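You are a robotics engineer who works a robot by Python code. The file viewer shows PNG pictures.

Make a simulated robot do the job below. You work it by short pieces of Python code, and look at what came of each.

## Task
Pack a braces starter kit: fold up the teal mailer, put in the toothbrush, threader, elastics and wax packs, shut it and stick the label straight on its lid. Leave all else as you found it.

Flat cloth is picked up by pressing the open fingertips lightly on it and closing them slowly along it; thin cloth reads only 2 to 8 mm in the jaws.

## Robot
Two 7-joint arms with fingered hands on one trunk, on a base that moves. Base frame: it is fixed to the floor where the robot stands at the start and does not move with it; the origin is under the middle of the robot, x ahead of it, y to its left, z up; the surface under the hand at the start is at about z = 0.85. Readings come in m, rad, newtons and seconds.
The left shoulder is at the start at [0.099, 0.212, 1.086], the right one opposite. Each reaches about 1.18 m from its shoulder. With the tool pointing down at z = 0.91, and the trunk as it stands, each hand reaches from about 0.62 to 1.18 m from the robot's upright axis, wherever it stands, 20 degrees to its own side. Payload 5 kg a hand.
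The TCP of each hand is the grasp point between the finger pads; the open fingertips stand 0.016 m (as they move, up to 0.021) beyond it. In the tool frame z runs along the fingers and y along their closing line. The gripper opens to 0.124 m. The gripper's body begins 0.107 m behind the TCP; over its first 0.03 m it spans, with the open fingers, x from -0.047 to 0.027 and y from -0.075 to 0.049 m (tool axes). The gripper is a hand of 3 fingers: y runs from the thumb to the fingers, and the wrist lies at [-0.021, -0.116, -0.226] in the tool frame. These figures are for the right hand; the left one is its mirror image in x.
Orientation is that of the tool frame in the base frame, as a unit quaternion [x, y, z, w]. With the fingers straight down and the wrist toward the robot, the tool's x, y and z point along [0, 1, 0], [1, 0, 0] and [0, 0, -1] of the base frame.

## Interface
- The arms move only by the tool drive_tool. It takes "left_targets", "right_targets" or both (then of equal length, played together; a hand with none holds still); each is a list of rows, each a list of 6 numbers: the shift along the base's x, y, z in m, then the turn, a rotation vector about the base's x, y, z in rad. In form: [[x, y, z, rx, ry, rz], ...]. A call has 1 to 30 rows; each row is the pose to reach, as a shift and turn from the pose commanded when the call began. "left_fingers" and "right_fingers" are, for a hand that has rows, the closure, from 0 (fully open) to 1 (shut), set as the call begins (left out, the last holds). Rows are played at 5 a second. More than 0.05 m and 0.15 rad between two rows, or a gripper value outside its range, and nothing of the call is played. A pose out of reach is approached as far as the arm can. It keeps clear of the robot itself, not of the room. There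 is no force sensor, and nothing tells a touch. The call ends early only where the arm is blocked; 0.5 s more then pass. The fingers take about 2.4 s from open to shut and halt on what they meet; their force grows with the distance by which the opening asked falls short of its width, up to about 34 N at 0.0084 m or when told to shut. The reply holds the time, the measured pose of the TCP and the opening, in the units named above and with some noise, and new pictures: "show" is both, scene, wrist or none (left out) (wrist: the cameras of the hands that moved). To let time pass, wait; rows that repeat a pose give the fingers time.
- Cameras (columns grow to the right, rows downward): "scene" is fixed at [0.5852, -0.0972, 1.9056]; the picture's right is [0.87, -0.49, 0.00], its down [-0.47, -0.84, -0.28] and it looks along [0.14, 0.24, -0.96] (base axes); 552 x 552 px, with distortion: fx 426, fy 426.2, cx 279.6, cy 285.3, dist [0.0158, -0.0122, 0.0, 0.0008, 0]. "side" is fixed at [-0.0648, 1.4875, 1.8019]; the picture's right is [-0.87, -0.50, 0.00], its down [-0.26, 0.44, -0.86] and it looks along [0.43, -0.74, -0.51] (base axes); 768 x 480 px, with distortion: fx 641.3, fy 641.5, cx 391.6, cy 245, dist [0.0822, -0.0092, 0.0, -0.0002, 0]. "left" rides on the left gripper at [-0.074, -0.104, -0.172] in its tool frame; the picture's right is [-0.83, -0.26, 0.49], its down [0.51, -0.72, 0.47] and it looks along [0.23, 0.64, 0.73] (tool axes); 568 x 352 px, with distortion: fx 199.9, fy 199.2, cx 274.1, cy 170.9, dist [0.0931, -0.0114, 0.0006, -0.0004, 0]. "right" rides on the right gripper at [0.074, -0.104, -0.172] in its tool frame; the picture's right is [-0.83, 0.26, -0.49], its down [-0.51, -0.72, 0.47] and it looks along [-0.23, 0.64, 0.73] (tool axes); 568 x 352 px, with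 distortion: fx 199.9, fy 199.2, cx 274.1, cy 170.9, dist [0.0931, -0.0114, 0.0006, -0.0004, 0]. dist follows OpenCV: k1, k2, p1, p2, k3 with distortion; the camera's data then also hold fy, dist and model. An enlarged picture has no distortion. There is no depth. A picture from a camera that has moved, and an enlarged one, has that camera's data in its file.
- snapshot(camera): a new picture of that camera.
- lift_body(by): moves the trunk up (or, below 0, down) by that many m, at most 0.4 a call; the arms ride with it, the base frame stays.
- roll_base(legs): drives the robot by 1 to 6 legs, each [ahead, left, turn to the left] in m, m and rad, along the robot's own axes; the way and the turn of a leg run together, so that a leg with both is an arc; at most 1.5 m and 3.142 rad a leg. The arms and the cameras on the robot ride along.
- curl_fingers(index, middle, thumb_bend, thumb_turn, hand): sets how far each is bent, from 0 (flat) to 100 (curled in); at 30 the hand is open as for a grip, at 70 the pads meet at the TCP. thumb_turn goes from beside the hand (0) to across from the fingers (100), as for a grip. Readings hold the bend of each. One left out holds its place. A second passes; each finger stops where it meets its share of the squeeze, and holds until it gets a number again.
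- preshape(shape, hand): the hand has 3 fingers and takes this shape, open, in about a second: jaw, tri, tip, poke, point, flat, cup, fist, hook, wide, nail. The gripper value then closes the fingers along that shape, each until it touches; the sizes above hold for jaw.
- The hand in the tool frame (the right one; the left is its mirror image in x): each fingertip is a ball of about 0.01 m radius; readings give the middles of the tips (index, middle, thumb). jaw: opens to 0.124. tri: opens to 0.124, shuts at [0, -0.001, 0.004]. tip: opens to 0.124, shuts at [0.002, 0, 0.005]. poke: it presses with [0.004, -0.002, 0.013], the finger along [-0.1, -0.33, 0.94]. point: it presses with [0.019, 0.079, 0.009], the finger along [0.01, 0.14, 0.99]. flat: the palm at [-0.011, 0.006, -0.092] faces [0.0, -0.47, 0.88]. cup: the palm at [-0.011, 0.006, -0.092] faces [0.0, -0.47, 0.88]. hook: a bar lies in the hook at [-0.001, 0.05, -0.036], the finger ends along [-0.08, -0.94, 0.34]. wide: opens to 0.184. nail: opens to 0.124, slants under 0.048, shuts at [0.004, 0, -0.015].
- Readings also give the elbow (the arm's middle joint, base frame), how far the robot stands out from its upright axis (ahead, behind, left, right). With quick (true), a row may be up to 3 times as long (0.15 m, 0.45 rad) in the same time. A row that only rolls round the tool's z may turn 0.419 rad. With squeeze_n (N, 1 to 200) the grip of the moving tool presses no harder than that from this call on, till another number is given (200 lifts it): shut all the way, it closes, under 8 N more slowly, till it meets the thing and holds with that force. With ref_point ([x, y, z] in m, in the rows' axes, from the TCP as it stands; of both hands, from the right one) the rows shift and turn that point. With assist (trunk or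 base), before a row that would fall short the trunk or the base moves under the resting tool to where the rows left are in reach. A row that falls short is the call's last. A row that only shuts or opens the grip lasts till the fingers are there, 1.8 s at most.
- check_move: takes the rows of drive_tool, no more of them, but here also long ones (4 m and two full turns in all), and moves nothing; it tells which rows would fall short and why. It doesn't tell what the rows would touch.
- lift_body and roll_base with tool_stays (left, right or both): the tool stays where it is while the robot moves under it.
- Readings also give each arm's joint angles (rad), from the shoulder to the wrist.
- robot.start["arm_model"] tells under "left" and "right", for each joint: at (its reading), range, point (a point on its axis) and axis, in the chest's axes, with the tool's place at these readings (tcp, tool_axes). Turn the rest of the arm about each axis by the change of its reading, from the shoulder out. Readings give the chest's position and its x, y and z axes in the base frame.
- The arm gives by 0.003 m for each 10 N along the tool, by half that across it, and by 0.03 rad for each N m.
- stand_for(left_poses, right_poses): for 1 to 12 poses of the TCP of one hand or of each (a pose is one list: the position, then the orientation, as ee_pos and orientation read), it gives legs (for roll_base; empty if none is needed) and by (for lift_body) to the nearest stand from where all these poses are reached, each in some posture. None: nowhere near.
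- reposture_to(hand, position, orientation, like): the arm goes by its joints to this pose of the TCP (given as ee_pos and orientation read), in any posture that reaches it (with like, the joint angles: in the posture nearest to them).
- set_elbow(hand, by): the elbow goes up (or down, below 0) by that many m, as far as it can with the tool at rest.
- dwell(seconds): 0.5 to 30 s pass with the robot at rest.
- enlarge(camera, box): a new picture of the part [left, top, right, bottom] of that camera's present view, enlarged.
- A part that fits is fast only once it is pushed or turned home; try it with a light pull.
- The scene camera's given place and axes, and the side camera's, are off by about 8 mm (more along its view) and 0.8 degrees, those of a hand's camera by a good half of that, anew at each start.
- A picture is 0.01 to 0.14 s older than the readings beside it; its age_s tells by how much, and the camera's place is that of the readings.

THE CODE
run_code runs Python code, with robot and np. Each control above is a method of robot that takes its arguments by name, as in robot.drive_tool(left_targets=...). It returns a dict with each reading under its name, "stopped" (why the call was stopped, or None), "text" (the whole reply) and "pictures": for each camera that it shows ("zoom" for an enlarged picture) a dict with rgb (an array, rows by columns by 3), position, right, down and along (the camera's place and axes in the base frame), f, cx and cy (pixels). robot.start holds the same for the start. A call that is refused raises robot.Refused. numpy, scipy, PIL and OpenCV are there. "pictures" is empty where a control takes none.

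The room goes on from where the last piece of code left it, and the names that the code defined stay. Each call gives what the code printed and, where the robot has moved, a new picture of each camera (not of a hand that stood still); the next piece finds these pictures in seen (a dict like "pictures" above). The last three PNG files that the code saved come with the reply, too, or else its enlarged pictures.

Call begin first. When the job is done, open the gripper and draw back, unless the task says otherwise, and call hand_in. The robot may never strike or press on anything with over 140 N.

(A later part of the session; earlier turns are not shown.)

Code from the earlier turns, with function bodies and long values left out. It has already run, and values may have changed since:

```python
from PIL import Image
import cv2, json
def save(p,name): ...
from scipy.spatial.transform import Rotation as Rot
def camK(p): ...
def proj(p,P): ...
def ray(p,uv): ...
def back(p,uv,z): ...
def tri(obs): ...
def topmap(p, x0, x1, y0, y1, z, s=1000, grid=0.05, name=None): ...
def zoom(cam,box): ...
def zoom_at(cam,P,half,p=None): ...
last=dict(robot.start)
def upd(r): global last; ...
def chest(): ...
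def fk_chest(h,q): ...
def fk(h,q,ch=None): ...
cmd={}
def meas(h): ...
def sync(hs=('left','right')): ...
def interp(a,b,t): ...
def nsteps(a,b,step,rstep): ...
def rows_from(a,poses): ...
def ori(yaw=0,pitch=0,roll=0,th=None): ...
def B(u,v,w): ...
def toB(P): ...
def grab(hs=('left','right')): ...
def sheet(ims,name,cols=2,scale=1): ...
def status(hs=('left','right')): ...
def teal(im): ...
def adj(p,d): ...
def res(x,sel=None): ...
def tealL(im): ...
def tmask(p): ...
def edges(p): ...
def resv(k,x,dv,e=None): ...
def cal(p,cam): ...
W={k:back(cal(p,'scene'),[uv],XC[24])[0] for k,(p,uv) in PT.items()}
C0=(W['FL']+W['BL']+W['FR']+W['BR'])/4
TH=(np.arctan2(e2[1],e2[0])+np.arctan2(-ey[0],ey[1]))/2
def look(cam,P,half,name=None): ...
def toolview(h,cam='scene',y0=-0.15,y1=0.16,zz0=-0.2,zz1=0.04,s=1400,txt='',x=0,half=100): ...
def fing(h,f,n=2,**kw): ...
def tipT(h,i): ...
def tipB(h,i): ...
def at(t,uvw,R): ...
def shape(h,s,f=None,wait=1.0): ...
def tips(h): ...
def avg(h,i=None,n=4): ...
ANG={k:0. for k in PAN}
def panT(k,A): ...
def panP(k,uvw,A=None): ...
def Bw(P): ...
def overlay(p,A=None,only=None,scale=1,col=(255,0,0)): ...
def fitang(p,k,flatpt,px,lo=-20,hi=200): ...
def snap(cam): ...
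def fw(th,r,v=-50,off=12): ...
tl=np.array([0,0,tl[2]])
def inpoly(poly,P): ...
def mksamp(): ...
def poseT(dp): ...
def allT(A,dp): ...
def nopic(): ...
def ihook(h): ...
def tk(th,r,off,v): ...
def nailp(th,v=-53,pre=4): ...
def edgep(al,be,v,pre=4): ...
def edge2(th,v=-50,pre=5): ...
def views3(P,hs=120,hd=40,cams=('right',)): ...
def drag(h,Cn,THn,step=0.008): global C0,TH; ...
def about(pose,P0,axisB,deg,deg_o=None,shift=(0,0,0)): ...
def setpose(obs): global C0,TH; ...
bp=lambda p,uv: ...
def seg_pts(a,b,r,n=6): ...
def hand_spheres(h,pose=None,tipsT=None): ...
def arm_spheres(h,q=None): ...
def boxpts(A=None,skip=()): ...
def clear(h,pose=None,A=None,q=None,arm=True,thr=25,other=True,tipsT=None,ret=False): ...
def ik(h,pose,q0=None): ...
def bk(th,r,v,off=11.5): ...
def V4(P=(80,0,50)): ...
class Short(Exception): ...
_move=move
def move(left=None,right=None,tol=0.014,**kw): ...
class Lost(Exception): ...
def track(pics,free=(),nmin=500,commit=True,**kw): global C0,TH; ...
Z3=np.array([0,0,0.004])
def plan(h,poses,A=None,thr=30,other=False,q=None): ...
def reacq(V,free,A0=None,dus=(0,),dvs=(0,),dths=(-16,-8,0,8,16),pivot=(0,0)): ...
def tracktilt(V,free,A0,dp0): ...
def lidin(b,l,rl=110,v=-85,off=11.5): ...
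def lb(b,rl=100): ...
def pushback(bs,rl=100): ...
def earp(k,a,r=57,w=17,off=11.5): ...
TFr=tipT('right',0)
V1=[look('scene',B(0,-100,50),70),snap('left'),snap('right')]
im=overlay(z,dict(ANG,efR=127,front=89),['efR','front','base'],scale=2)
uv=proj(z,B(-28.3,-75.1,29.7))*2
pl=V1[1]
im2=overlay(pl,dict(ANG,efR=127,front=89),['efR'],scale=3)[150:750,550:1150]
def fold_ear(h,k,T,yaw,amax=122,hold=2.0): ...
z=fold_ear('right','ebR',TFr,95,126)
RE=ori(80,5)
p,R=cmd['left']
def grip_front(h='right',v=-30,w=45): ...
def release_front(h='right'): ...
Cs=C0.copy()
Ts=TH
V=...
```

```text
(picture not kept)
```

```python
def move(left=None,right=None,tol=0.014,**kw):
    r=_move(left=left,right=right,**kw)
    extra=[l for l in r['text'].split('\n') if not l.startswith(('clock','left_','right_','left j','right j','trunk t','robot x','stands','chest'))]
    hs=[h for h,w in(('left',left),('right',right)) if w is not None]
    if extra: print('TEXT:',extra)
    if not r['ok']: raise Short('stopped')
    if any('short' in l or 'out of reach' in l for l in extra): sync(hs); raise Short('short')
    for h in hs:
        p,R=meas(h)
        if np.linalg.norm(p-cmd[h][0])>tol or (R*cmd[h][1].inv()).magnitude()>0.08:
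            status([h]); raise Short(h+' is off its aim')
    return r
def resync(h,n=4):
    P=[];Q=[]
    for i in range(n):
        upd(robot.dwell(seconds=0.5)); p,R=meas(h); P.append(p); Q.append(R.as_quat())
    cmd[h]=(np.mean(P,0),Rot.from_quat(Q).mean())
resync('right'); fing('right',0.35,4)
V=V4(); track(V,['back','lid','front','efR','ebR'])
RR=ori(90,0,-12)
WR=[at(tl,P,RR) for P in[(-90,-90,160),(-50,-50,110),(-34,-17,60),(-32,-15,30),(-32,-15,8)]]; plan('right',WR,thr=15)
r=move(right=WR[:4],step=0.02); r=move(right=WR[4],step=0.008,hold=1); tips('right')
V=V4(); track(V,['back','lid','front','efR','ebR']); TFl=tipT('left',0); print(last['left_fingertips'])
z1_=fold_ear('left','efL',TFl,85,122,hold=2.5)
V=V4(); reacq(V,['back','lid','front','efL'],dict(ANG,efL=88),dths=(-5,0,5),pivot=(-30,-50)); print(C0,np.degrees(TH))
sheet([z1_,overlay(V[0])],'a.png')
```

```text
dp [0.1 0.2 0.1 0.  0.  0. ] {'back': (89.6, 0.2), 'lid': (8.5, 0.3), 'front': (89.6, 0.2), 'efR': (86.8, 0.3), 'ebR': (96.5, 0.3)} n 912 med 0.46
0 [ 1.41  0.95 -0.97  2.16  1.51 -1.19 -0.57] 0.0 right clear: 
1 [ 1.39  0.83 -1.03  2.04  1.42 -1.15 -0.6 ] 0.0 right clear: 
2 [ 1.36  0.75 -1.08  1.97  1.33 -1.11 -0.61] 0.0 right clear: wrist-tuck:8 palm-tuck:12
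3 [ 1.33  0.74 -1.1   1.94  1.31 -1.07 -0.64] 0.0 right clear: wrist-tuck:-4 index-front:14
4 [ 1.3   0.74 -1.11  1.92  1.29 -1.05 -0.66] 0.0 right clear: thumb-base:-6 index-base:-5 index-table:-5 thumb-table:-5 middle-base:-1 middle-table:0 wrist-tuck:3 drum-tuck:6 index-front:9 palm-front:14 thumb-front:15
R B [-31.2 -15.2  33.5] err [ 1.7 -0.2 -0.8] rot [0.002 0.004 0.002] gap 0.0793 q [ 1.63  0.8  -1.48  1.93  1.44 -0.84 -0.58] elbow [-276. -517.  301.]
R B [-32.3 -15.4  18.5] err [ 0.6 -0.4  6.2] rot [0.014 0.001 0.001] gap 0.0787 q [ 1.6   0.8  -1.48  1.92  1.43 -0.82 -0.61] elbow [-282. -511.  290.]
right tips [[-38.0, 33.9, 13.2], [-16.1, 35.0, 17.6], [-31.4, -67.3, 14.3]] bend [44.0, 44.0, 45.0, 99.0]
dp [ 0.6 -0.1  0.1  0.   0.   0. ] {'back': (88.3, 0.2), 'lid': (10.1, 0.4), 'front': (89.0, 0.1), 'efR': (89.8, 1.1), 'ebR': (97.2, 0.2)} n 750 med 0.43
[[-0.016, 0.1198, -0.0298], [0.0134, -0.0089, -0.0689], [-0.1276, -0.0177, -0.092]]
0 [ 2.09  1.18 -2.07  1.94  1.93 -0.8  -0.97] 0.0 left clear: index-efL:10
1 [ 2.06  1.15 -2.08  1.94  1.91 -0.76 -0.94] 0.0 left clear: index-table:6 index-efL:10
2 [ 2.04  1.07 -2.04  1.81  1.99 -0.79 -1.01] 0.0 left clear: index-efL:1 index-sideL:5 index-table:6
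3 [ 2.04  0.93 -2.04  1.78  1.96 -0.74 -0.89] 0.0 left clear: index-efL:1 index-base:6 index-table:7
far [-32.9  94.1  21.4] [-24.1  95.5  16.9]
dp [-0.6 -0.2  0.2  0.   0.   0. ] {'back': (88.5, 0.2), 'lid': (10.7, 0.3), 'front': (78.6, 0.1), 'efL': (91.7, 0.2)} n 724 med 0.4
[ 0.5915 -0.1705  0.851 ] -9.522920636752165
at 647 s; pictures: scene, right, left, side, a.png
```

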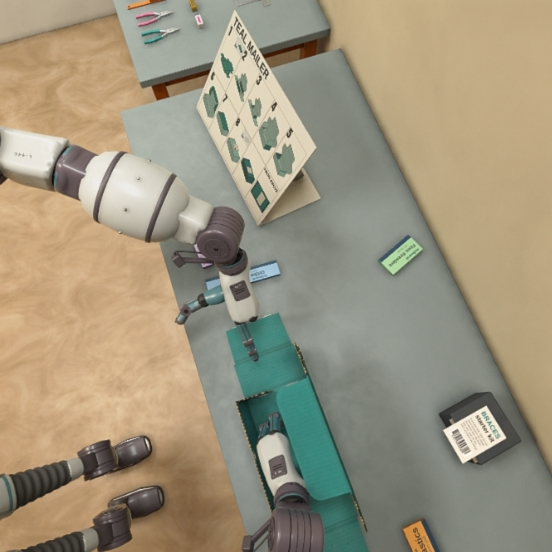

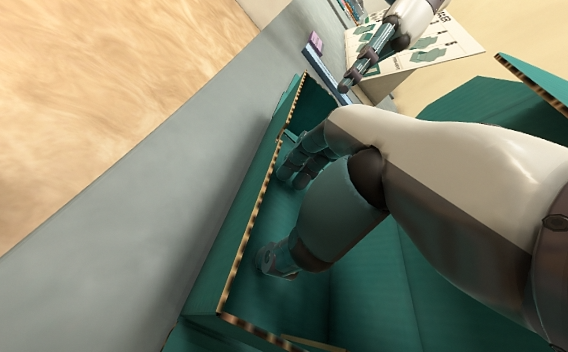

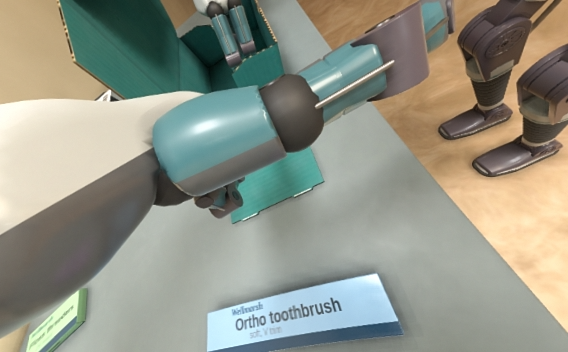

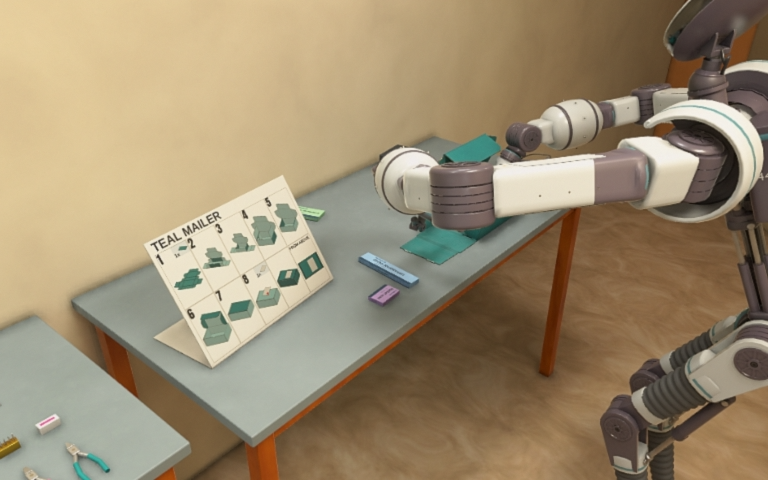

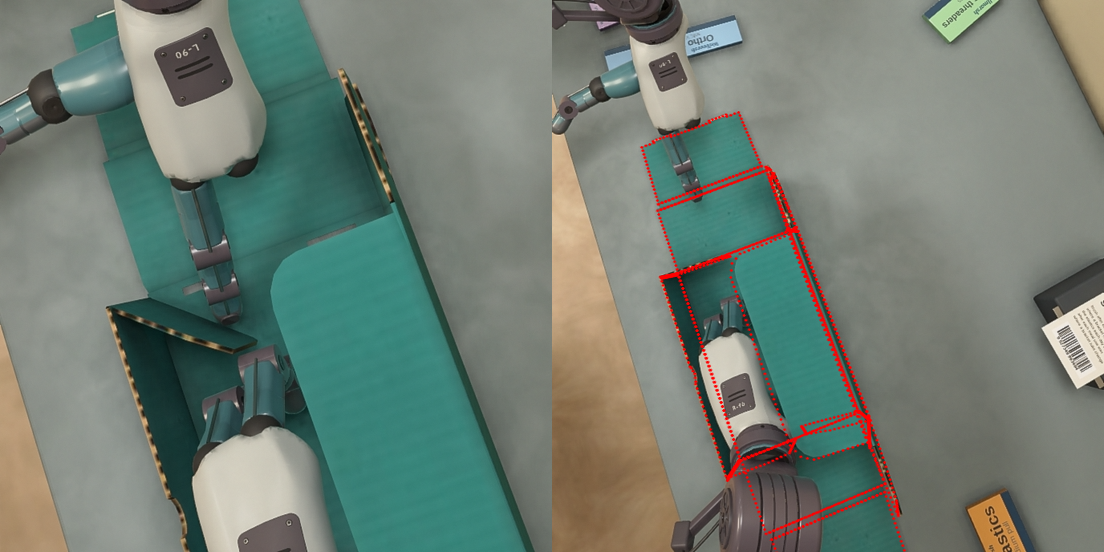

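```python
RE=ori(-93,-6); P0=earp('ebL',-10)
Wp=[at(TFl,(20,235,100),ori(-88,-6)),at(TFl,P0+[0,70,90],RE),at(TFl,P0+[0,15,15],RE)]; plan('left',Wp,thr=60)
q=None; ok=True
for ps in Wp:
    q,e,er=ik('left',ps,q); ok&=all(c[0]>25 for c in clear('left',ps,q=q,thr=60,other=False,ret=True) if c[2]=='card') and e<1
assert ok
r=move(left=Wp[0],step=0.02,quiet=True)
z=fold_ear('left','ebL',TFl,93,123,hold=2)
RE=ori(-80,5)
r=move(left=[at(TFl,(-40,230,130),ori(-85,0)),at(TFl,(-135,150,100),RE),at(TFl,fw(66,68,90),RE)],step=0.02,quiet=True); clear('left',thr=20)
r=move(left=[at(TFl,fw(a,68,90),RE) for a in(78,88,97)],step=0.006,hold=1,quiet=True); upd(robot.dwell(seconds=4))
r=move(left=[at(TFl,fw(70,68,90),RE),at(TFl,(-130,170,120),ori(-80,5))],step=0.015,quiet=True)
V=V4(); reacq(V,['back','lid','front','efL','ebL'],dict(ANG,front=89,ebL=93),dths=(-4,0,4),pivot=(-30,-50)); print(C0,np.degrees(TH))
sheet([z,overlay(V[0])],'a.png')
```

```text
0 [ 2.09  1.06 -1.93  1.58  2.15 -1.05 -1.22] 0.0 left clear: 
1 [ 2.03  0.86 -1.87  1.23  2.24 -1.2  -1.43] 0.0 left clear: index-ebL:59
2 [ 1.94  0.79 -1.89  1.23  2.23 -1.08 -1.41] 0.0 left clear: index-ebL:10 index-table:21 index-sideL:27 index-topL:33 index-inL:36
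0 [ 1.93  0.79 -1.88  1.23  2.22 -1.08 -1.41] 0.0 left clear: index-ebL:10
1 [ 1.91  0.77 -1.88  1.23  2.22 -1.05 -1.4 ] 0.0 left clear: index-table:6 index-ebL:10
2 [ 1.94  0.86 -1.91  1.41  2.17 -0.98 -1.32] 0.0 left clear: index-ebL:1 index-sideL:6 index-table:7
3 [ 1.96  0.81 -1.94  1.54  2.1  -0.89 -1.16] 0.0 left clear: index-ebL:2 index-base:6 palm-dustL:6 index-table:8
far [33.5 88.4 26.4] [24.6 94.6 17.4]
left clear: index-front:17 index-efL:18
dp [-0.1  0.4  0.   0.   0.   0. ] {'back': (85.0, 0.1), 'lid': (15.8, 0.2), 'front': (90.0, 0.1), 'efL': (105.3, 1.4), 'ebL': (100.6, 2.0)} n 800 med 0.43
[ 0.5915 -0.1701  0.851 ] -9.512228128241535
at 673 s; pictures: scene, left, side, a.png
```

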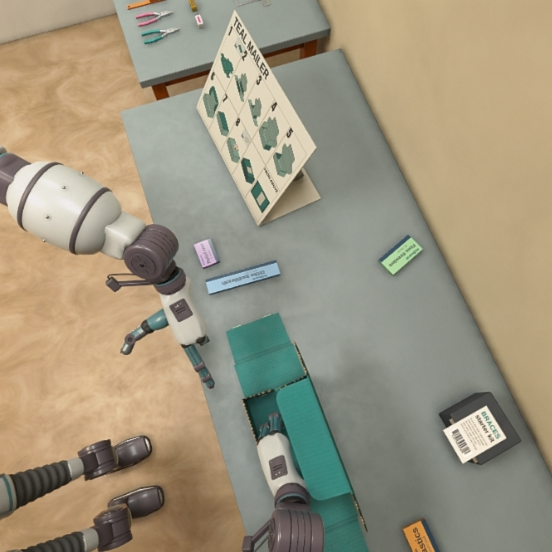

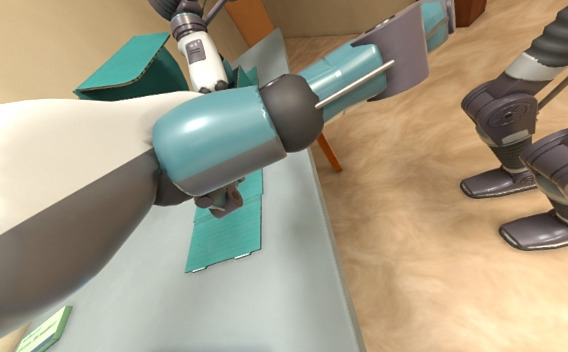

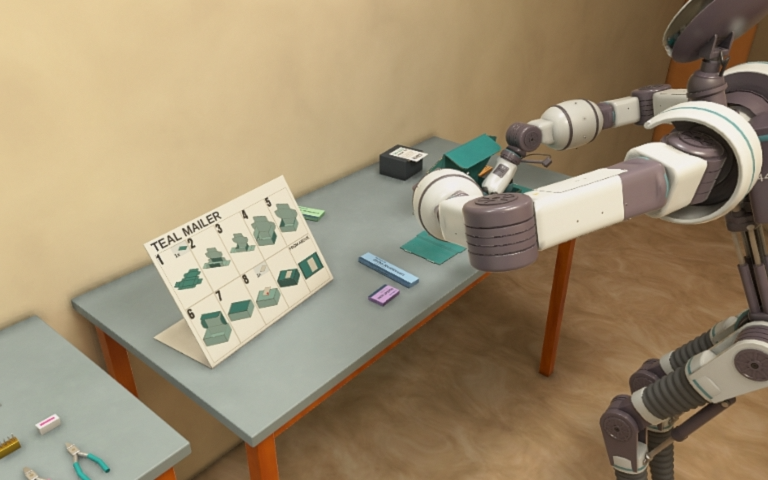

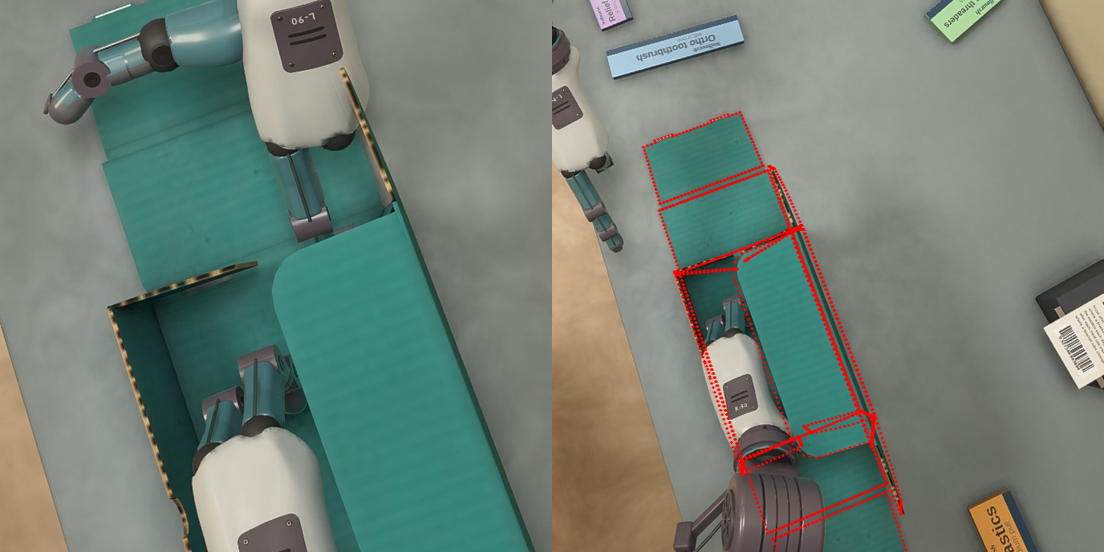

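```python
ANG.update(efL=92,ebL=95)
RE=ori(-72,20)
Wp=[at(TFl,P,RE) for P in[(-20,230,165),lidin(85,16,95,150,24),lidin(85,16,95,88,20)]]; plan('left',Wp,thr=20,other=True)
r=move(left=Wp,step=0.02,quiet=True)
r=move(left=[at(TFl,lidin(b,l,98,88),RE) for b,l in[(85,14),(81,11),(77,9),(73,8),(69,7)]],step=0.01,hold=1,quiet=True)
V=V4(); A,dp=track(V,['back','lid','tuck'],A0=dict(ANG,back=70,lid=8),rng=(20,12,8,5,3,2))
r=move(left=[at(TFl,lidin(b,l,98,88),RE) for b,l in[(77,9),(85,12),(90,14)]],step=0.012,hold=1,quiet=True)
V=V4(); reacq(V,['back','lid','tuck','front','efL','ebL'],dict(ANG,back=80,lid=8),dths=(0,))
sheet([overlay(V[0]),V[1]],'a.png')
```

```text
0 [ 1.96  1.34 -1.86  1.82  2.52 -0.72 -1.37] 0.0 left clear: 
1 [ 1.99  1.15 -1.87  1.75  2.5  -0.63 -1.27] 0.0 left clear: index-dustL:14
2 [ 2.02  1.06 -1.91  1.79  2.46 -0.53 -1.17] 0.0 left clear: index-lid:10 middle-dustL:11 palm-dustL:12 index-dustL:13
dp [ 0.1 -1.1 -0.   0.   0.   0. ] {'back': (68.1, 0.2), 'lid': (6.4, 0.4), 'tuck': (106.5, 0.2)} n 794 med 0.35
dp [-0.1  0.4  0.   0.   0.   0. ] {'back': (83.3, 0.2), 'lid': (6.8, 0.3), 'tuck': (105.6, 0.2), 'front': (90.0, 0.1), 'efL': (92.3, 0.8), 'ebL': (93.8, 0.3)} n 789 med 0.32
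at 682 s; pictures: scene, left, side, a.png
```

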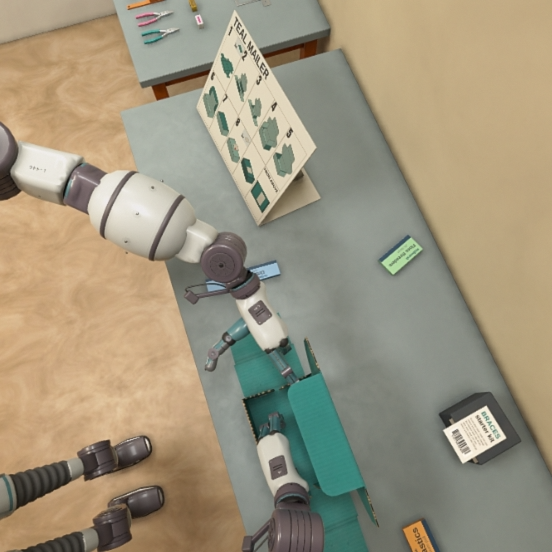

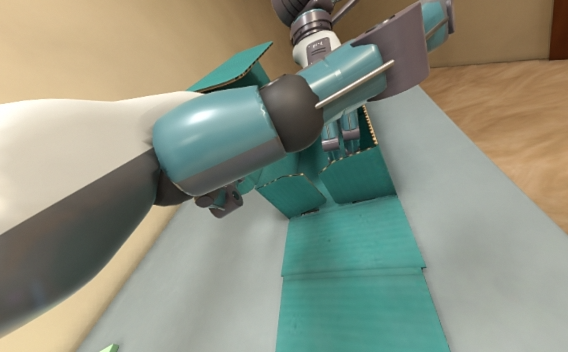

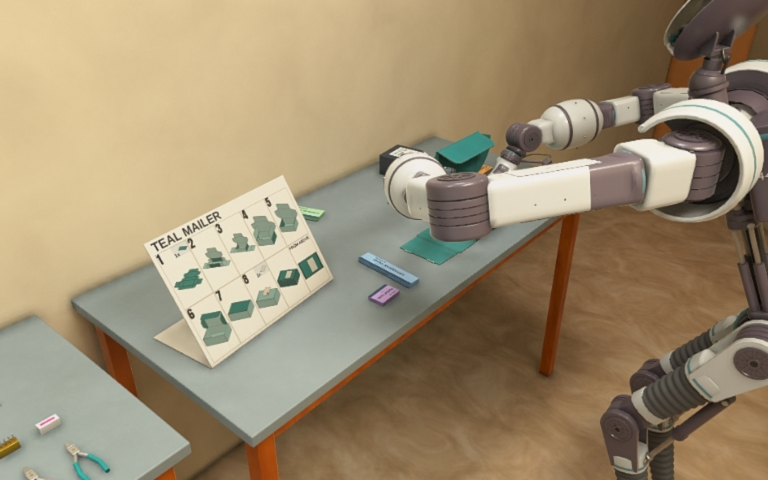

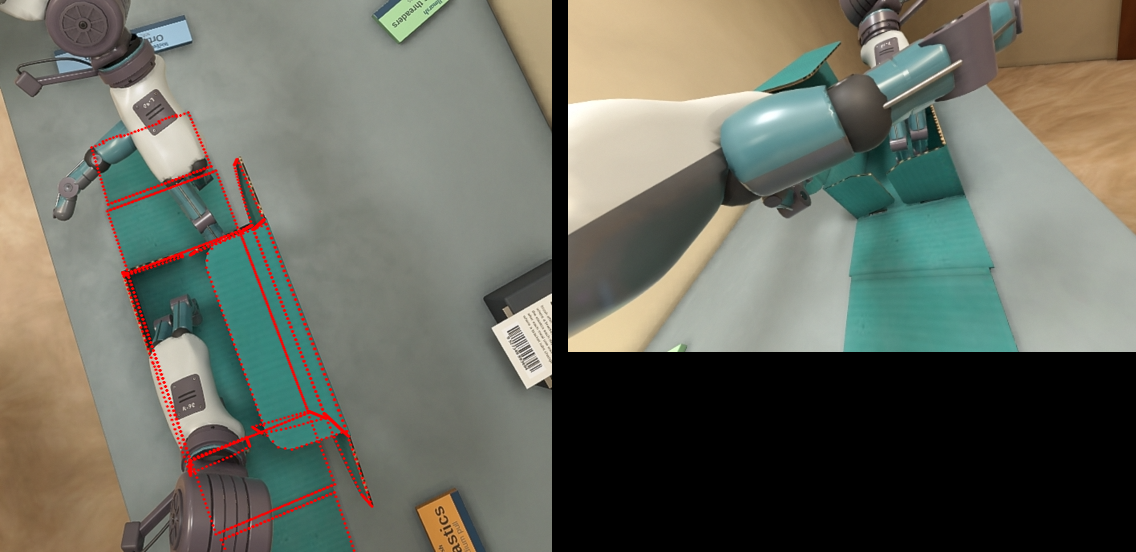

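```python
r=move(left=[at(TFl,(0,200,180),ori(-75,15)),at(TFl,(-60,260,170),ori(-70,5))],step=0.025,quiet=True)
p,R=cmd['right']; r=move(right=[(p+[0,0,0.02],R),at(tl,(-38,-17,70),ori(90,0,-15)),at(tl,(-55,-60,130),ori(80,0,-12)),at(tl,(-75,-40,170),ori(10,0,0))],step=0.02,quiet=True)
fing('right',0.55,3)
r=upd(robot.roll_base(legs=[[-0.12,0,0]],tool_stays='both')); print(r['stopped'],last['robot x, y, heading']); resync('left',2); resync('right')
V=V4(); track(V,['back','lid','front'])
EL,ER=W['tableL'][:2],W['tableR'][:2]; ed=(EL-ER)/np.linalg.norm(EL-ER); en=np.array([ed[1],-ed[0]]); THT=np.arctan2(en[1],en[0]); print(np.degrees(THT),'edge u',toB(np.array([W['tableL'],W['tableR']]))[:,0])
Ct=ER+ed*((C0[:2]-ER)@ed)+en*0.050; print(Ct)
grip_front()
V=V4(); track(V,['front'],rng=(15,10,6,4,2))
Cs=C0.copy(); Ts=TH
for f in(0.5,1):
    drag('right',Cs[:2]+(Ct-Cs[:2])*f,Ts+(THT-Ts)*f,step=0.012)
    V=V4(); track(V,['front','back'],rng=(20,12,8,5,3,2)); print(C0,np.degrees(TH))
release_front()
V=V4(); track(V,['front','back','lid']); print('edge u',toB(np.array([W['tableL'],W['tableR']])))
Image.fromarray(overlay(V[0])).save('a.png')
```

```text
None [-0.1809, -0.0128, -0.184]
dp [-0.2 -0.2 -0.1  0.   0.   0. ] {'back': (82.7, 0.1), 'lid': (7.5, 0.2), 'front': (89.4, 0.1)} n 1364 med 0.55
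-10.049639043269291 edge u [-164.3416 -168.8401]
[ 0.4756 -0.1505]
0 [ 1.71  0.68 -1.34  2.03  0.79 -1.53  1.27] 0.0 right clear: 
1 [ 1.64  0.68 -1.39  2.    0.7  -1.46  1.29] 0.0 right clear: 
2 [ 1.59  0.67 -1.42  1.96  0.63 -1.4   1.3 ] 0.0 right clear: 
gap 0.0002
dp [-3.7  2.7  1.1  0.   0.   0. ] {'front': (88.6, 0.1)} n 1157 med 0.61
R B [-75.4 -31.   48.4] err [ 0.3  0.1 -2.1] rot [-0.001 -0.006 -0.003] gap 0.0002 q [ 1.55  0.71 -1.43  2.1   0.58 -1.48  1.38] elbow [-326. -474.  271.]
dp [ 0.7 -2.1  0.1  0.   0.   0. ] {'front': (89.3, 0.1), 'back': (84.6, 0.0)} n 1036 med 0.53
[ 0.532  -0.1613  0.851 ] -9.150673852569042
R B [-76.5 -28.1  48.2] err [-0.1  0.9 -2.3] rot [ 0.006 -0.001  0.005] gap 0.0002 q [ 1.52  0.73 -1.44  2.24  0.54 -1.57  1.47] elbow [-269. -485.  261.]
dp [-1.4  1.5  0.2  0.   0.   0. ] {'front': (90.1, 0.1), 'back': (85.8, 0.0)} n 1008 med 0.67
[ 0.4744 -0.1487  0.851 ] -9.860393978466263
dp [0.8 0.9 0.2 0.  0.  0. ] {'front': (88.4, 0.1), 'back': (86.7, 0.1), 'lid': (6.4, 0.2)} n 1116 med 0.57
edge u [[ -46.6976  371.2616    2.6529]
 [ -50.7928 -192.7985    2.6529]]
at 711 s; pictures: scene, right, left, side, a.png
```

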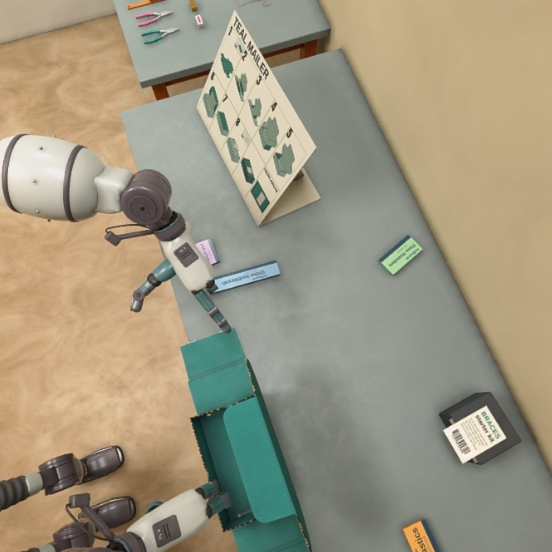

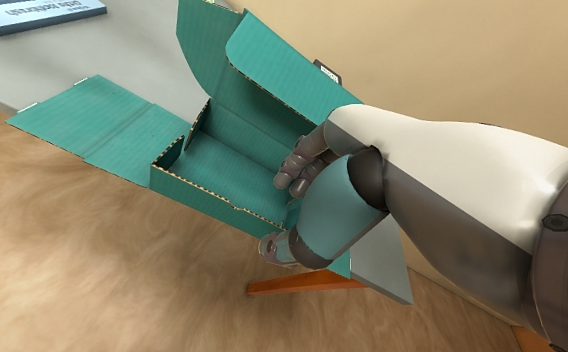

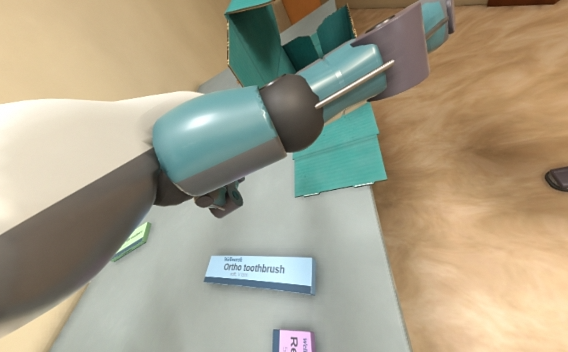

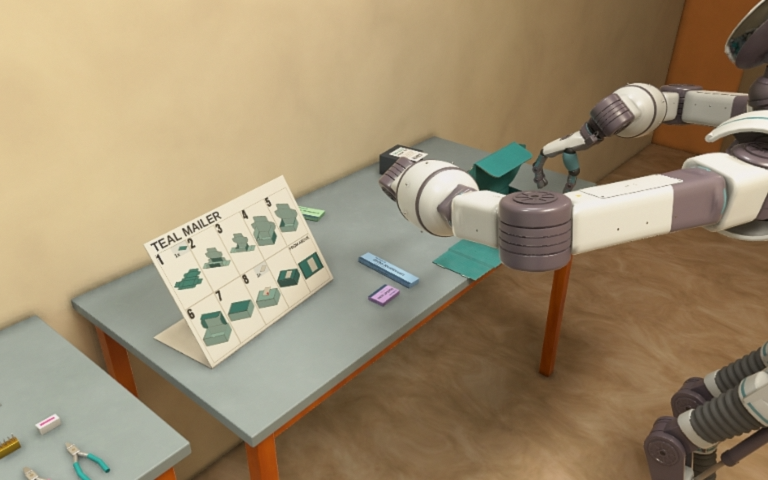

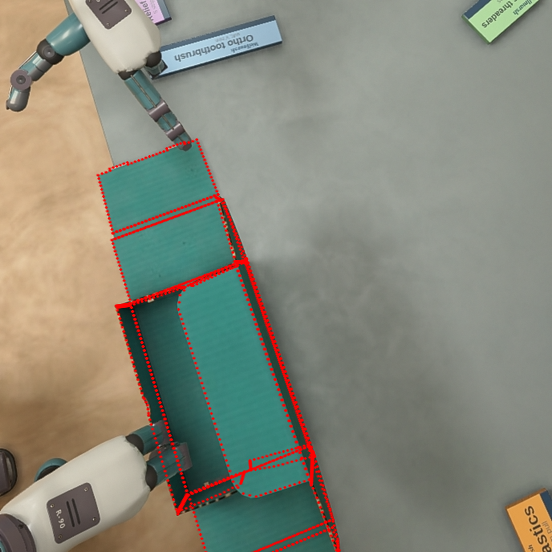

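```python
fing('right',0.35,4)
RR=ori(76,0,-16)
WR=[at(tl,P,RR) for P in[(-70,-10,150),(-40,30,95),(-27,33,50),(-25,33,30),(-25,33,9)]]; plan('right',WR,thr=15)
def sidep(s,th,r=70,u=-62,off=11.5):
    t=np.radians(th); return (u,s*(118.3+r*np.cos(t)+off*np.sin(t)),1.5+r*np.sin(t)-off*np.cos(t))
RS=ori(-15,32)
WL=[at(TFl,P,R_) for P,R_ in[((-110,250,130),ori(-50,10)),((-125,210,50),ori(-25,25)),((-115,190,-18),RS),((-63,188,-18),RS)]]
plan('left',WL,thr=20); plan('left',[at(TFl,sidep(1,t,u=u),RS) for t,u in[(30,-55),(60,-35),(90,-35)]],[dict(ANG,sideL=t) for t in(30,60,90)],thr=20,q=ik('left',WL[-1])[0])
print(robot.check_move(left_targets=rows_from(cmd['left'],WL))['text'])
nopic()
```

```text
0 [ 1.66  0.84 -1.32  2.2   1.15 -1.05 -0.06] 0.0 right clear: 
1 [ 1.6   0.73 -1.37  2.08  1.05 -1.   -0.06] 0.0 right clear: 
2 [ 1.55  0.71 -1.4   2.02  1.01 -0.94 -0.09] 0.0 right clear: 
3 [ 1.53  0.71 -1.41  2.    0.98 -0.92 -0.1 ] 0.0 right clear: index-base:15
4 [ 1.51  0.7  -1.42  1.98  0.96 -0.89 -0.1 ] 0.0 right clear: index-base:-5 index-table:-5 thumb-base:-5 thumb-table:-4 middle-base:1 middle-table:2 thumb-front:10
0 [ 1.96  1.64 -1.93  2.27  1.63 -0.49 -0.41] 0.0 left clear: 
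1 [ 1.72  1.44 -2.26  2.4   2.44  0.69 -1.28] 0.0 left clear: 
2 [ 1.44  1.14 -2.21  2.25  2.26  1.15 -1.07] 0.0 left clear: 
3 [ 1.49  1.11 -2.17  2.19  2.34  1.08 -1.07] 0.0 left clear: index-table:-29 index-sideL:7 index-topL:10 index-inL:15
0 [ 1.37  1.19 -1.93  2.27  2.42  1.   -1.22] 0.0 left clear: index-sideL:1 index-topL:4 index-inL:9 index-table:16
1 [ 1.43  1.16 -1.91  2.3   2.54  1.02 -1.29] 0.0 left clear: index-sideL:1 index-topL:7 index-inL:12
2 [ 1.44  1.1  -1.9   2.34  2.6   1.09 -1.35] 0.0 left clear: index-sideL:1 index-efL:5 index-topL:8 index-front:14 index-inL:15
every row is in reach
left fingertips at the last pose, as now bent (base frame): [[0.444, 0.048, 0.834], [0.339, 0.129, 0.8], [0.262, 0.008, 0.814]]
at 712 s; pictures: scene, right, side, n.png
```

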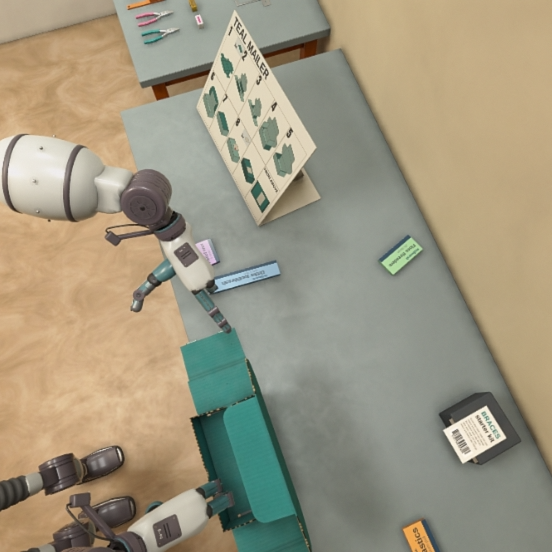

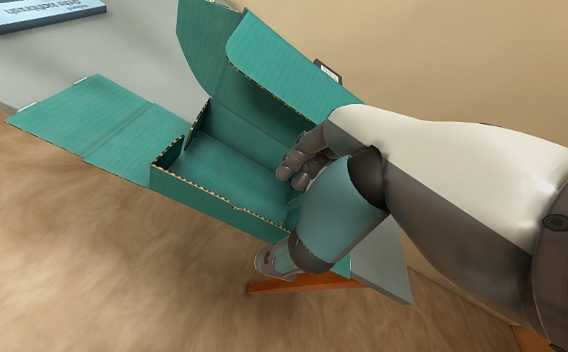

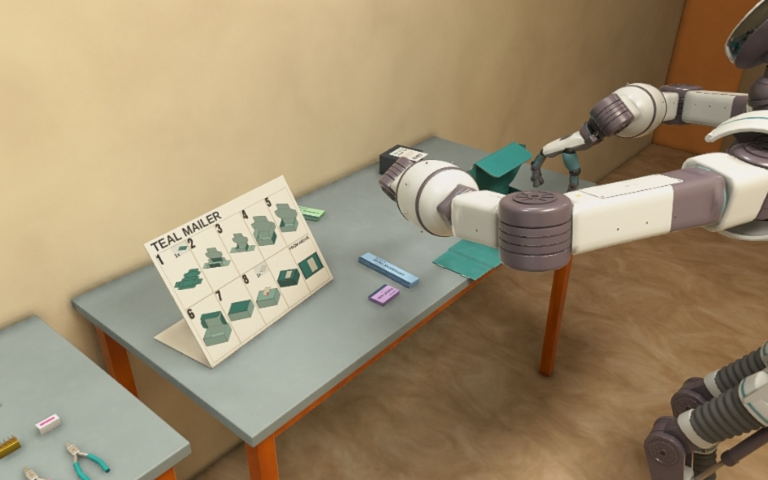

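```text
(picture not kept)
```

```python
r=move(right=WR[:4],step=0.02,quiet=True); r=move(right=WR[4],step=0.008,hold=1); tips('right')
V=V4(); track(V,['front','back','lid'])
WL=[at(TFl,P,R_) for P,R_ in[((-70,240,150),ori(-40,0)),((-85,215,90),ori(-18,5)),((-110,195,20),ori(-15,22)),((-110,190,-18),RS)]]
r=move(left=WL,step=0.02,rstep=0.08); r=move(left=at(TFl,(-63,188,-18),RS),step=0.01,hold=1); tips('left')
r=move(left=[at(TFl,sidep(1,t,u=u),RS) for t,u in[(0,-63),(12,-63),(24,-61),(36,-55),(48,-45)]],step=0.008,hold=1); tips('left')
V=V4((0,60,50)); track(V,['sideL','topL','front','back'],A0=dict(ANG,sideL=40),rng=(20,12,8,5,3,2))
sheet([overlay(V[0]),V[2]],'a.png')
```

```text
R B [-27.1  35.6  20.7] err [-0.9  2.3  7.4] rot [ 0.016 -0.009  0.   ] gap 0.0797 q [ 1.61  0.72 -1.54  1.99  0.96 -0.81 -0.03] elbow [-258. -482.  290.]
right tips [[-20.9, 84.8, 15.0], [1.1, 79.4, 21.1], [-38.7, -15.6, 16.5]] bend [45.0, 44.0, 44.0, 99.0]
dp [-0.  -1.3 -0.1  0.   0.   0. ] {'front': (89.1, 0.2), 'back': (86.7, 0.1), 'lid': (6.4, 0.2)} n 828 med 0.39
L B [-187.8  271.5   54.4] err [  1.   44.  161.2] rot [ 0.214  0.422 -0.075] gap 0.1723 q [ 1.94  1.44 -2.05  2.51  0.45 -0.86  1.16] elbow [-508.  703.  408.]
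TEXT: ['left hand out of reach, approached as far as the arm can: row 16 (row 16: joint 4 at its end (1 is at the shoulder); short by 0.007 m and 0.017 rad)']
Traceback (most recent call last):
  File "code76", line 4, in <module>
    r=move(left=WL,step=0.02,rstep=0.08); r=move(left=at(TFl,(-63,188,-18),RS),step=0.01,hold=1); tips('left')
  File "code71", line 7, in move
    if any('short' in l or 'out of reach' in l for l in extra): sync(hs); raise Short('short')
                                                                          ^^^^^^^^^^^^^^^^^^^^
Short: short
at 722 s; pictures: scene, right, left, side, 1011_zoom.png, 1015_zoom.png
```

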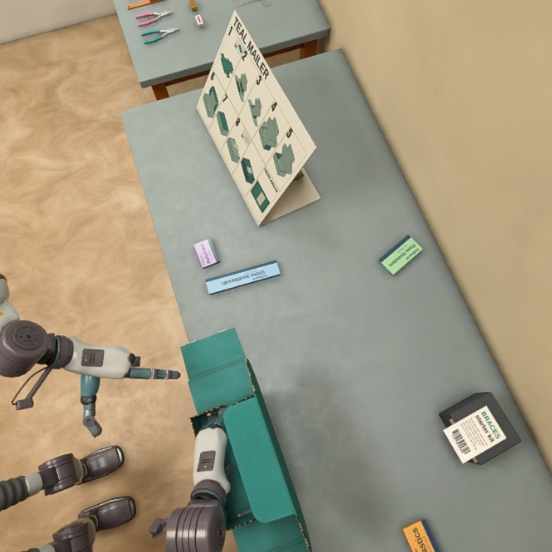

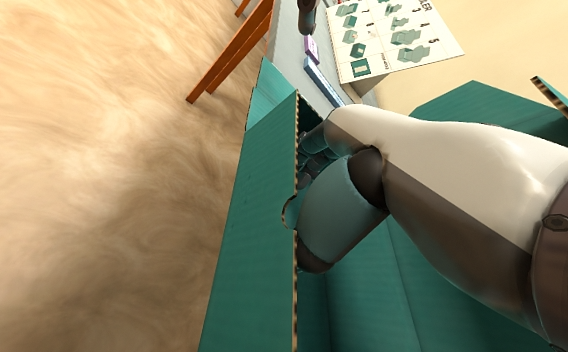

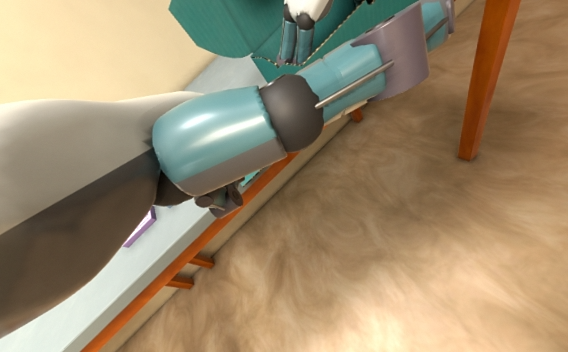

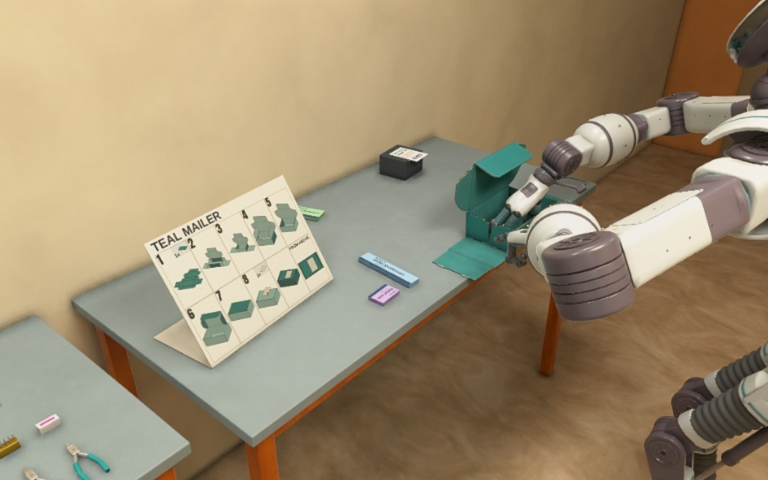

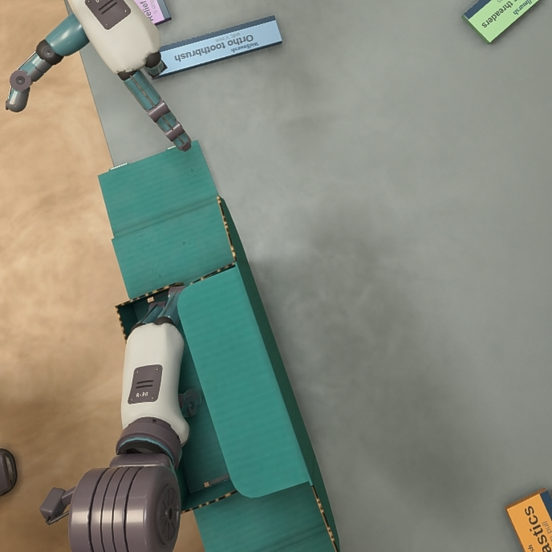

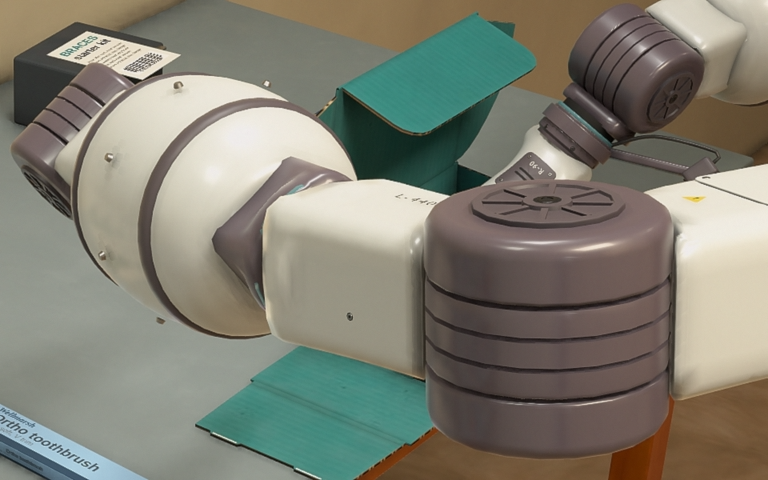

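```python
r=move(right=at(tl,(-25,33,26),RR),step=0.01,quiet=True)
r=upd(robot.roll_base(legs=[[-0.09,0,0]],tool_stays='both')); print(r['stopped'],last['robot x, y, heading']); resync('left'); resync('right')
V=V4(); track(V,['front','back','lid'])
for w in(18,14,11,9):
    r=move(right=at(tl,(-23,33,w),RR),step=0.006,hold=1,quiet=True); print(w,[np.round(tipB('right',i),1) for i in range(3)])
WL=[at(TFl,P,R_) for P,R_ in[((-95,205,60),ori(-18,12)),((-110,195,10),ori(-15,24)),((-110,190,-18),RS)]]
r=move(left=WL,step=0.02,rstep=0.08); r=move(left=at(TFl,(-63,188,-18),RS),step=0.01,hold=1); tips('left')
r=move(left=[at(TFl,sidep(1,t,u=u),RS) for t,u in[(0,-63),(12,-63),(24,-61),(36,-55),(48,-45)]],step=0.008,hold=1); tips('left')
V=V4((0,60,50)); sheet([V[0],V[2]],'a.png'); track(V,['sideL','topL','front','back'],A0=dict(ANG,sideL=40),rng=(20,12,8,5,3,2))
sheet([overlay(V[0]),V[2]],'a.png')
```

```text
None [-0.2738, 0.004, -0.184]
dp [ 0.1  1.2 -0.1  0.   0.   0. ] {'front': (88.8, 0.1), 'back': (86.8, 0.1), 'lid': (5.9, 0.2)} n 874 med 0.42
18 [array([-18.2,  83.5,  16.9]), array([ 3.9, 78.5, 22.9]), array([-35.7, -16.7,  20.6])]
14 [array([-18.3,  83.4,  15.1]), array([ 3.7, 78.3, 21.2]), array([-35.8, -16.9,  18.1])]
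11 [array([-19.9,  83. ,  12.5]), array([ 2.1, 77.9, 18.6]), array([-37.7, -17.2,  14.9])]
9 [array([-19.7,  83.9,  13.6]), array([ 2.3, 78.8, 19.8]), array([-37.2, -16.4,  15.1])]
L B [-188.3  227.6 -104. ] err [0.5 0.1 2.8] rot [-0.005 -0.004  0.   ] gap 0.1723 q [ 1.4   1.12 -1.96  2.13 -0.75 -0.96  2.02] elbow [-507.  648.  281.]
L B [-142.8  225.7 -104.8] err [-1.   0.2  2. ] rot [-0.006 -0.002 -0.001] gap 0.1723 q [ 1.43  1.08 -1.94  2.05 -0.69 -0.9   2.02] elbow [-485.  638.  279.]
left tips [[-65.2, 188.4, -15.6], [-182.5, 250.7, -50.3], [-238.3, 117.9, -35.3]] bend [0.0, 100.0, 34.0, 2.0]
L B [-122.5  212.   -43.1] err [ 1.4  0.8 -0.2] rot [-0.008 -0.     0.001] gap 0.1734 q [ 1.54  1.1  -1.91  2.15 -0.52 -0.9   1.9 ] elbow [-477.  646.  306.]
left tips [[-44.7, 176.6, 44.7], [-162.1, 237.1, 11.4], [-217.7, 104.2, 26.8]] bend [0.0, 100.0, 34.0, 2.0]
dp [-0.   2.6 -1.1  0.   0.   0. ] {'sideL': (50.9, 0.4), 'topL': (-5.7, 0.7), 'front': (88.2, 0.1), 'back': (87.4, 0.1)} n 799 med 0.51
at 740 s; pictures: scene, left, side, a.png
```

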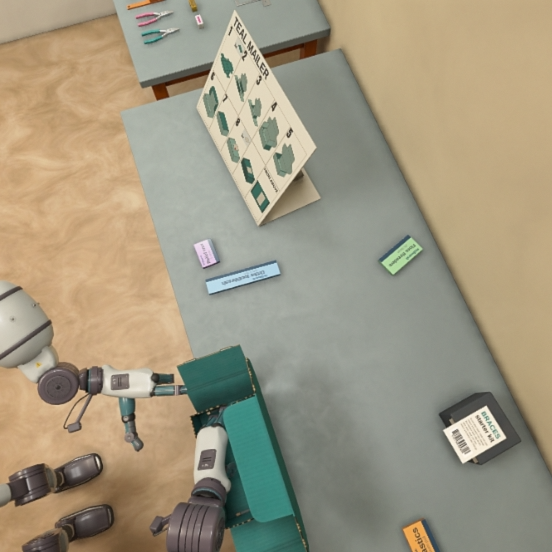

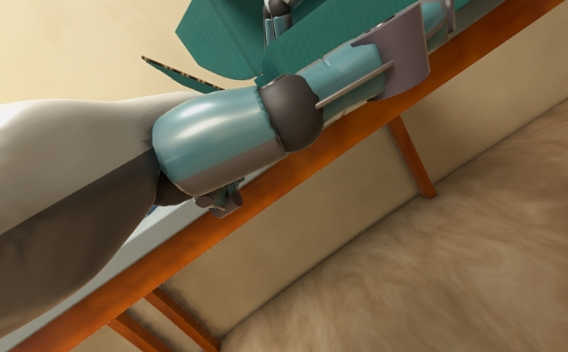

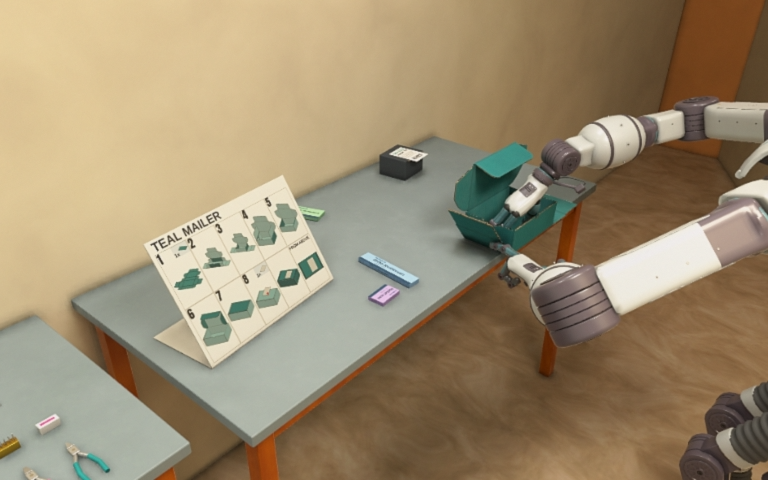

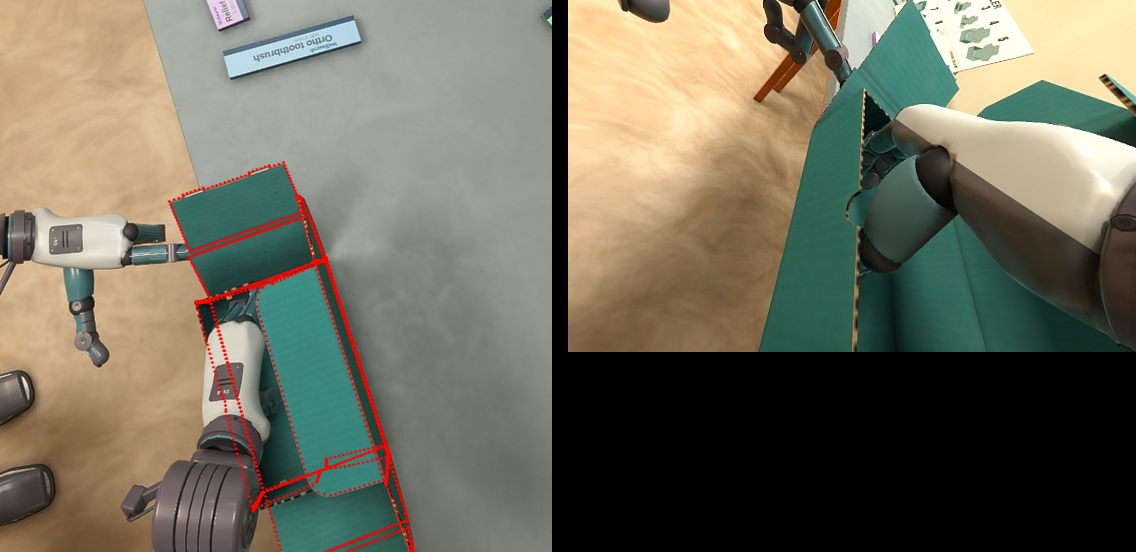

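```python
r=move(left=[at(TFl,sidep(1,t,u=u),RS) for t,u in[(60,-40),(72,-36),(82,-35)]],step=0.008,hold=1,quiet=True); print(np.round(tipB('left',0),1),np.round(sidep(1,82,u=-35),1))
V=V4((0,60,50)); track(V,['sideL','topL','front','back'],A0=dict(ANG,sideL=80,topL=0),rng=(15,10,6,4,2))
r=move(left=[at(TFl,sidep(1,t,u=u),RS) for t,u in[(89,-35),(95,-35)]],step=0.005,hold=1,quiet=True); print(np.round(tipB('left',0),1),np.round(sidep(1,95,u=-35),1))
V=V4((0,60,50)); track(V,['sideL','topL','front','back'],A0=dict(ANG,sideL=90,topL=0),rng=(15,10,6,4,2))
za=look('scene',B(0,110,90),50); zb=look('side',B(0,110,90),45)
sheet([za,zb],'a.png')
```

```text
[-39.3 134.4  60.8] [-35.  139.4  69.2]
dp [-0.1 -1.5  0.1  0.   0.   0. ] {'sideL': (84.9, 0.2), 'topL': (2.4, 0.4), 'front': (88.0, 0.1), 'back': (87.5, 0.1)} n 688 med 0.39
[-35.1 129.2  85.9] [-35.  123.7  72.2]
dp [ 0.7 -2.3  0.8  0.   0.   0. ] {'sideL': (87.6, 0.3), 'topL': (1.4, 0.6), 'front': (87.7, 0.1), 'back': (87.5, 0.1)} n 642 med 0.41
at 744 s; pictures: scene, left, side, a.png
```

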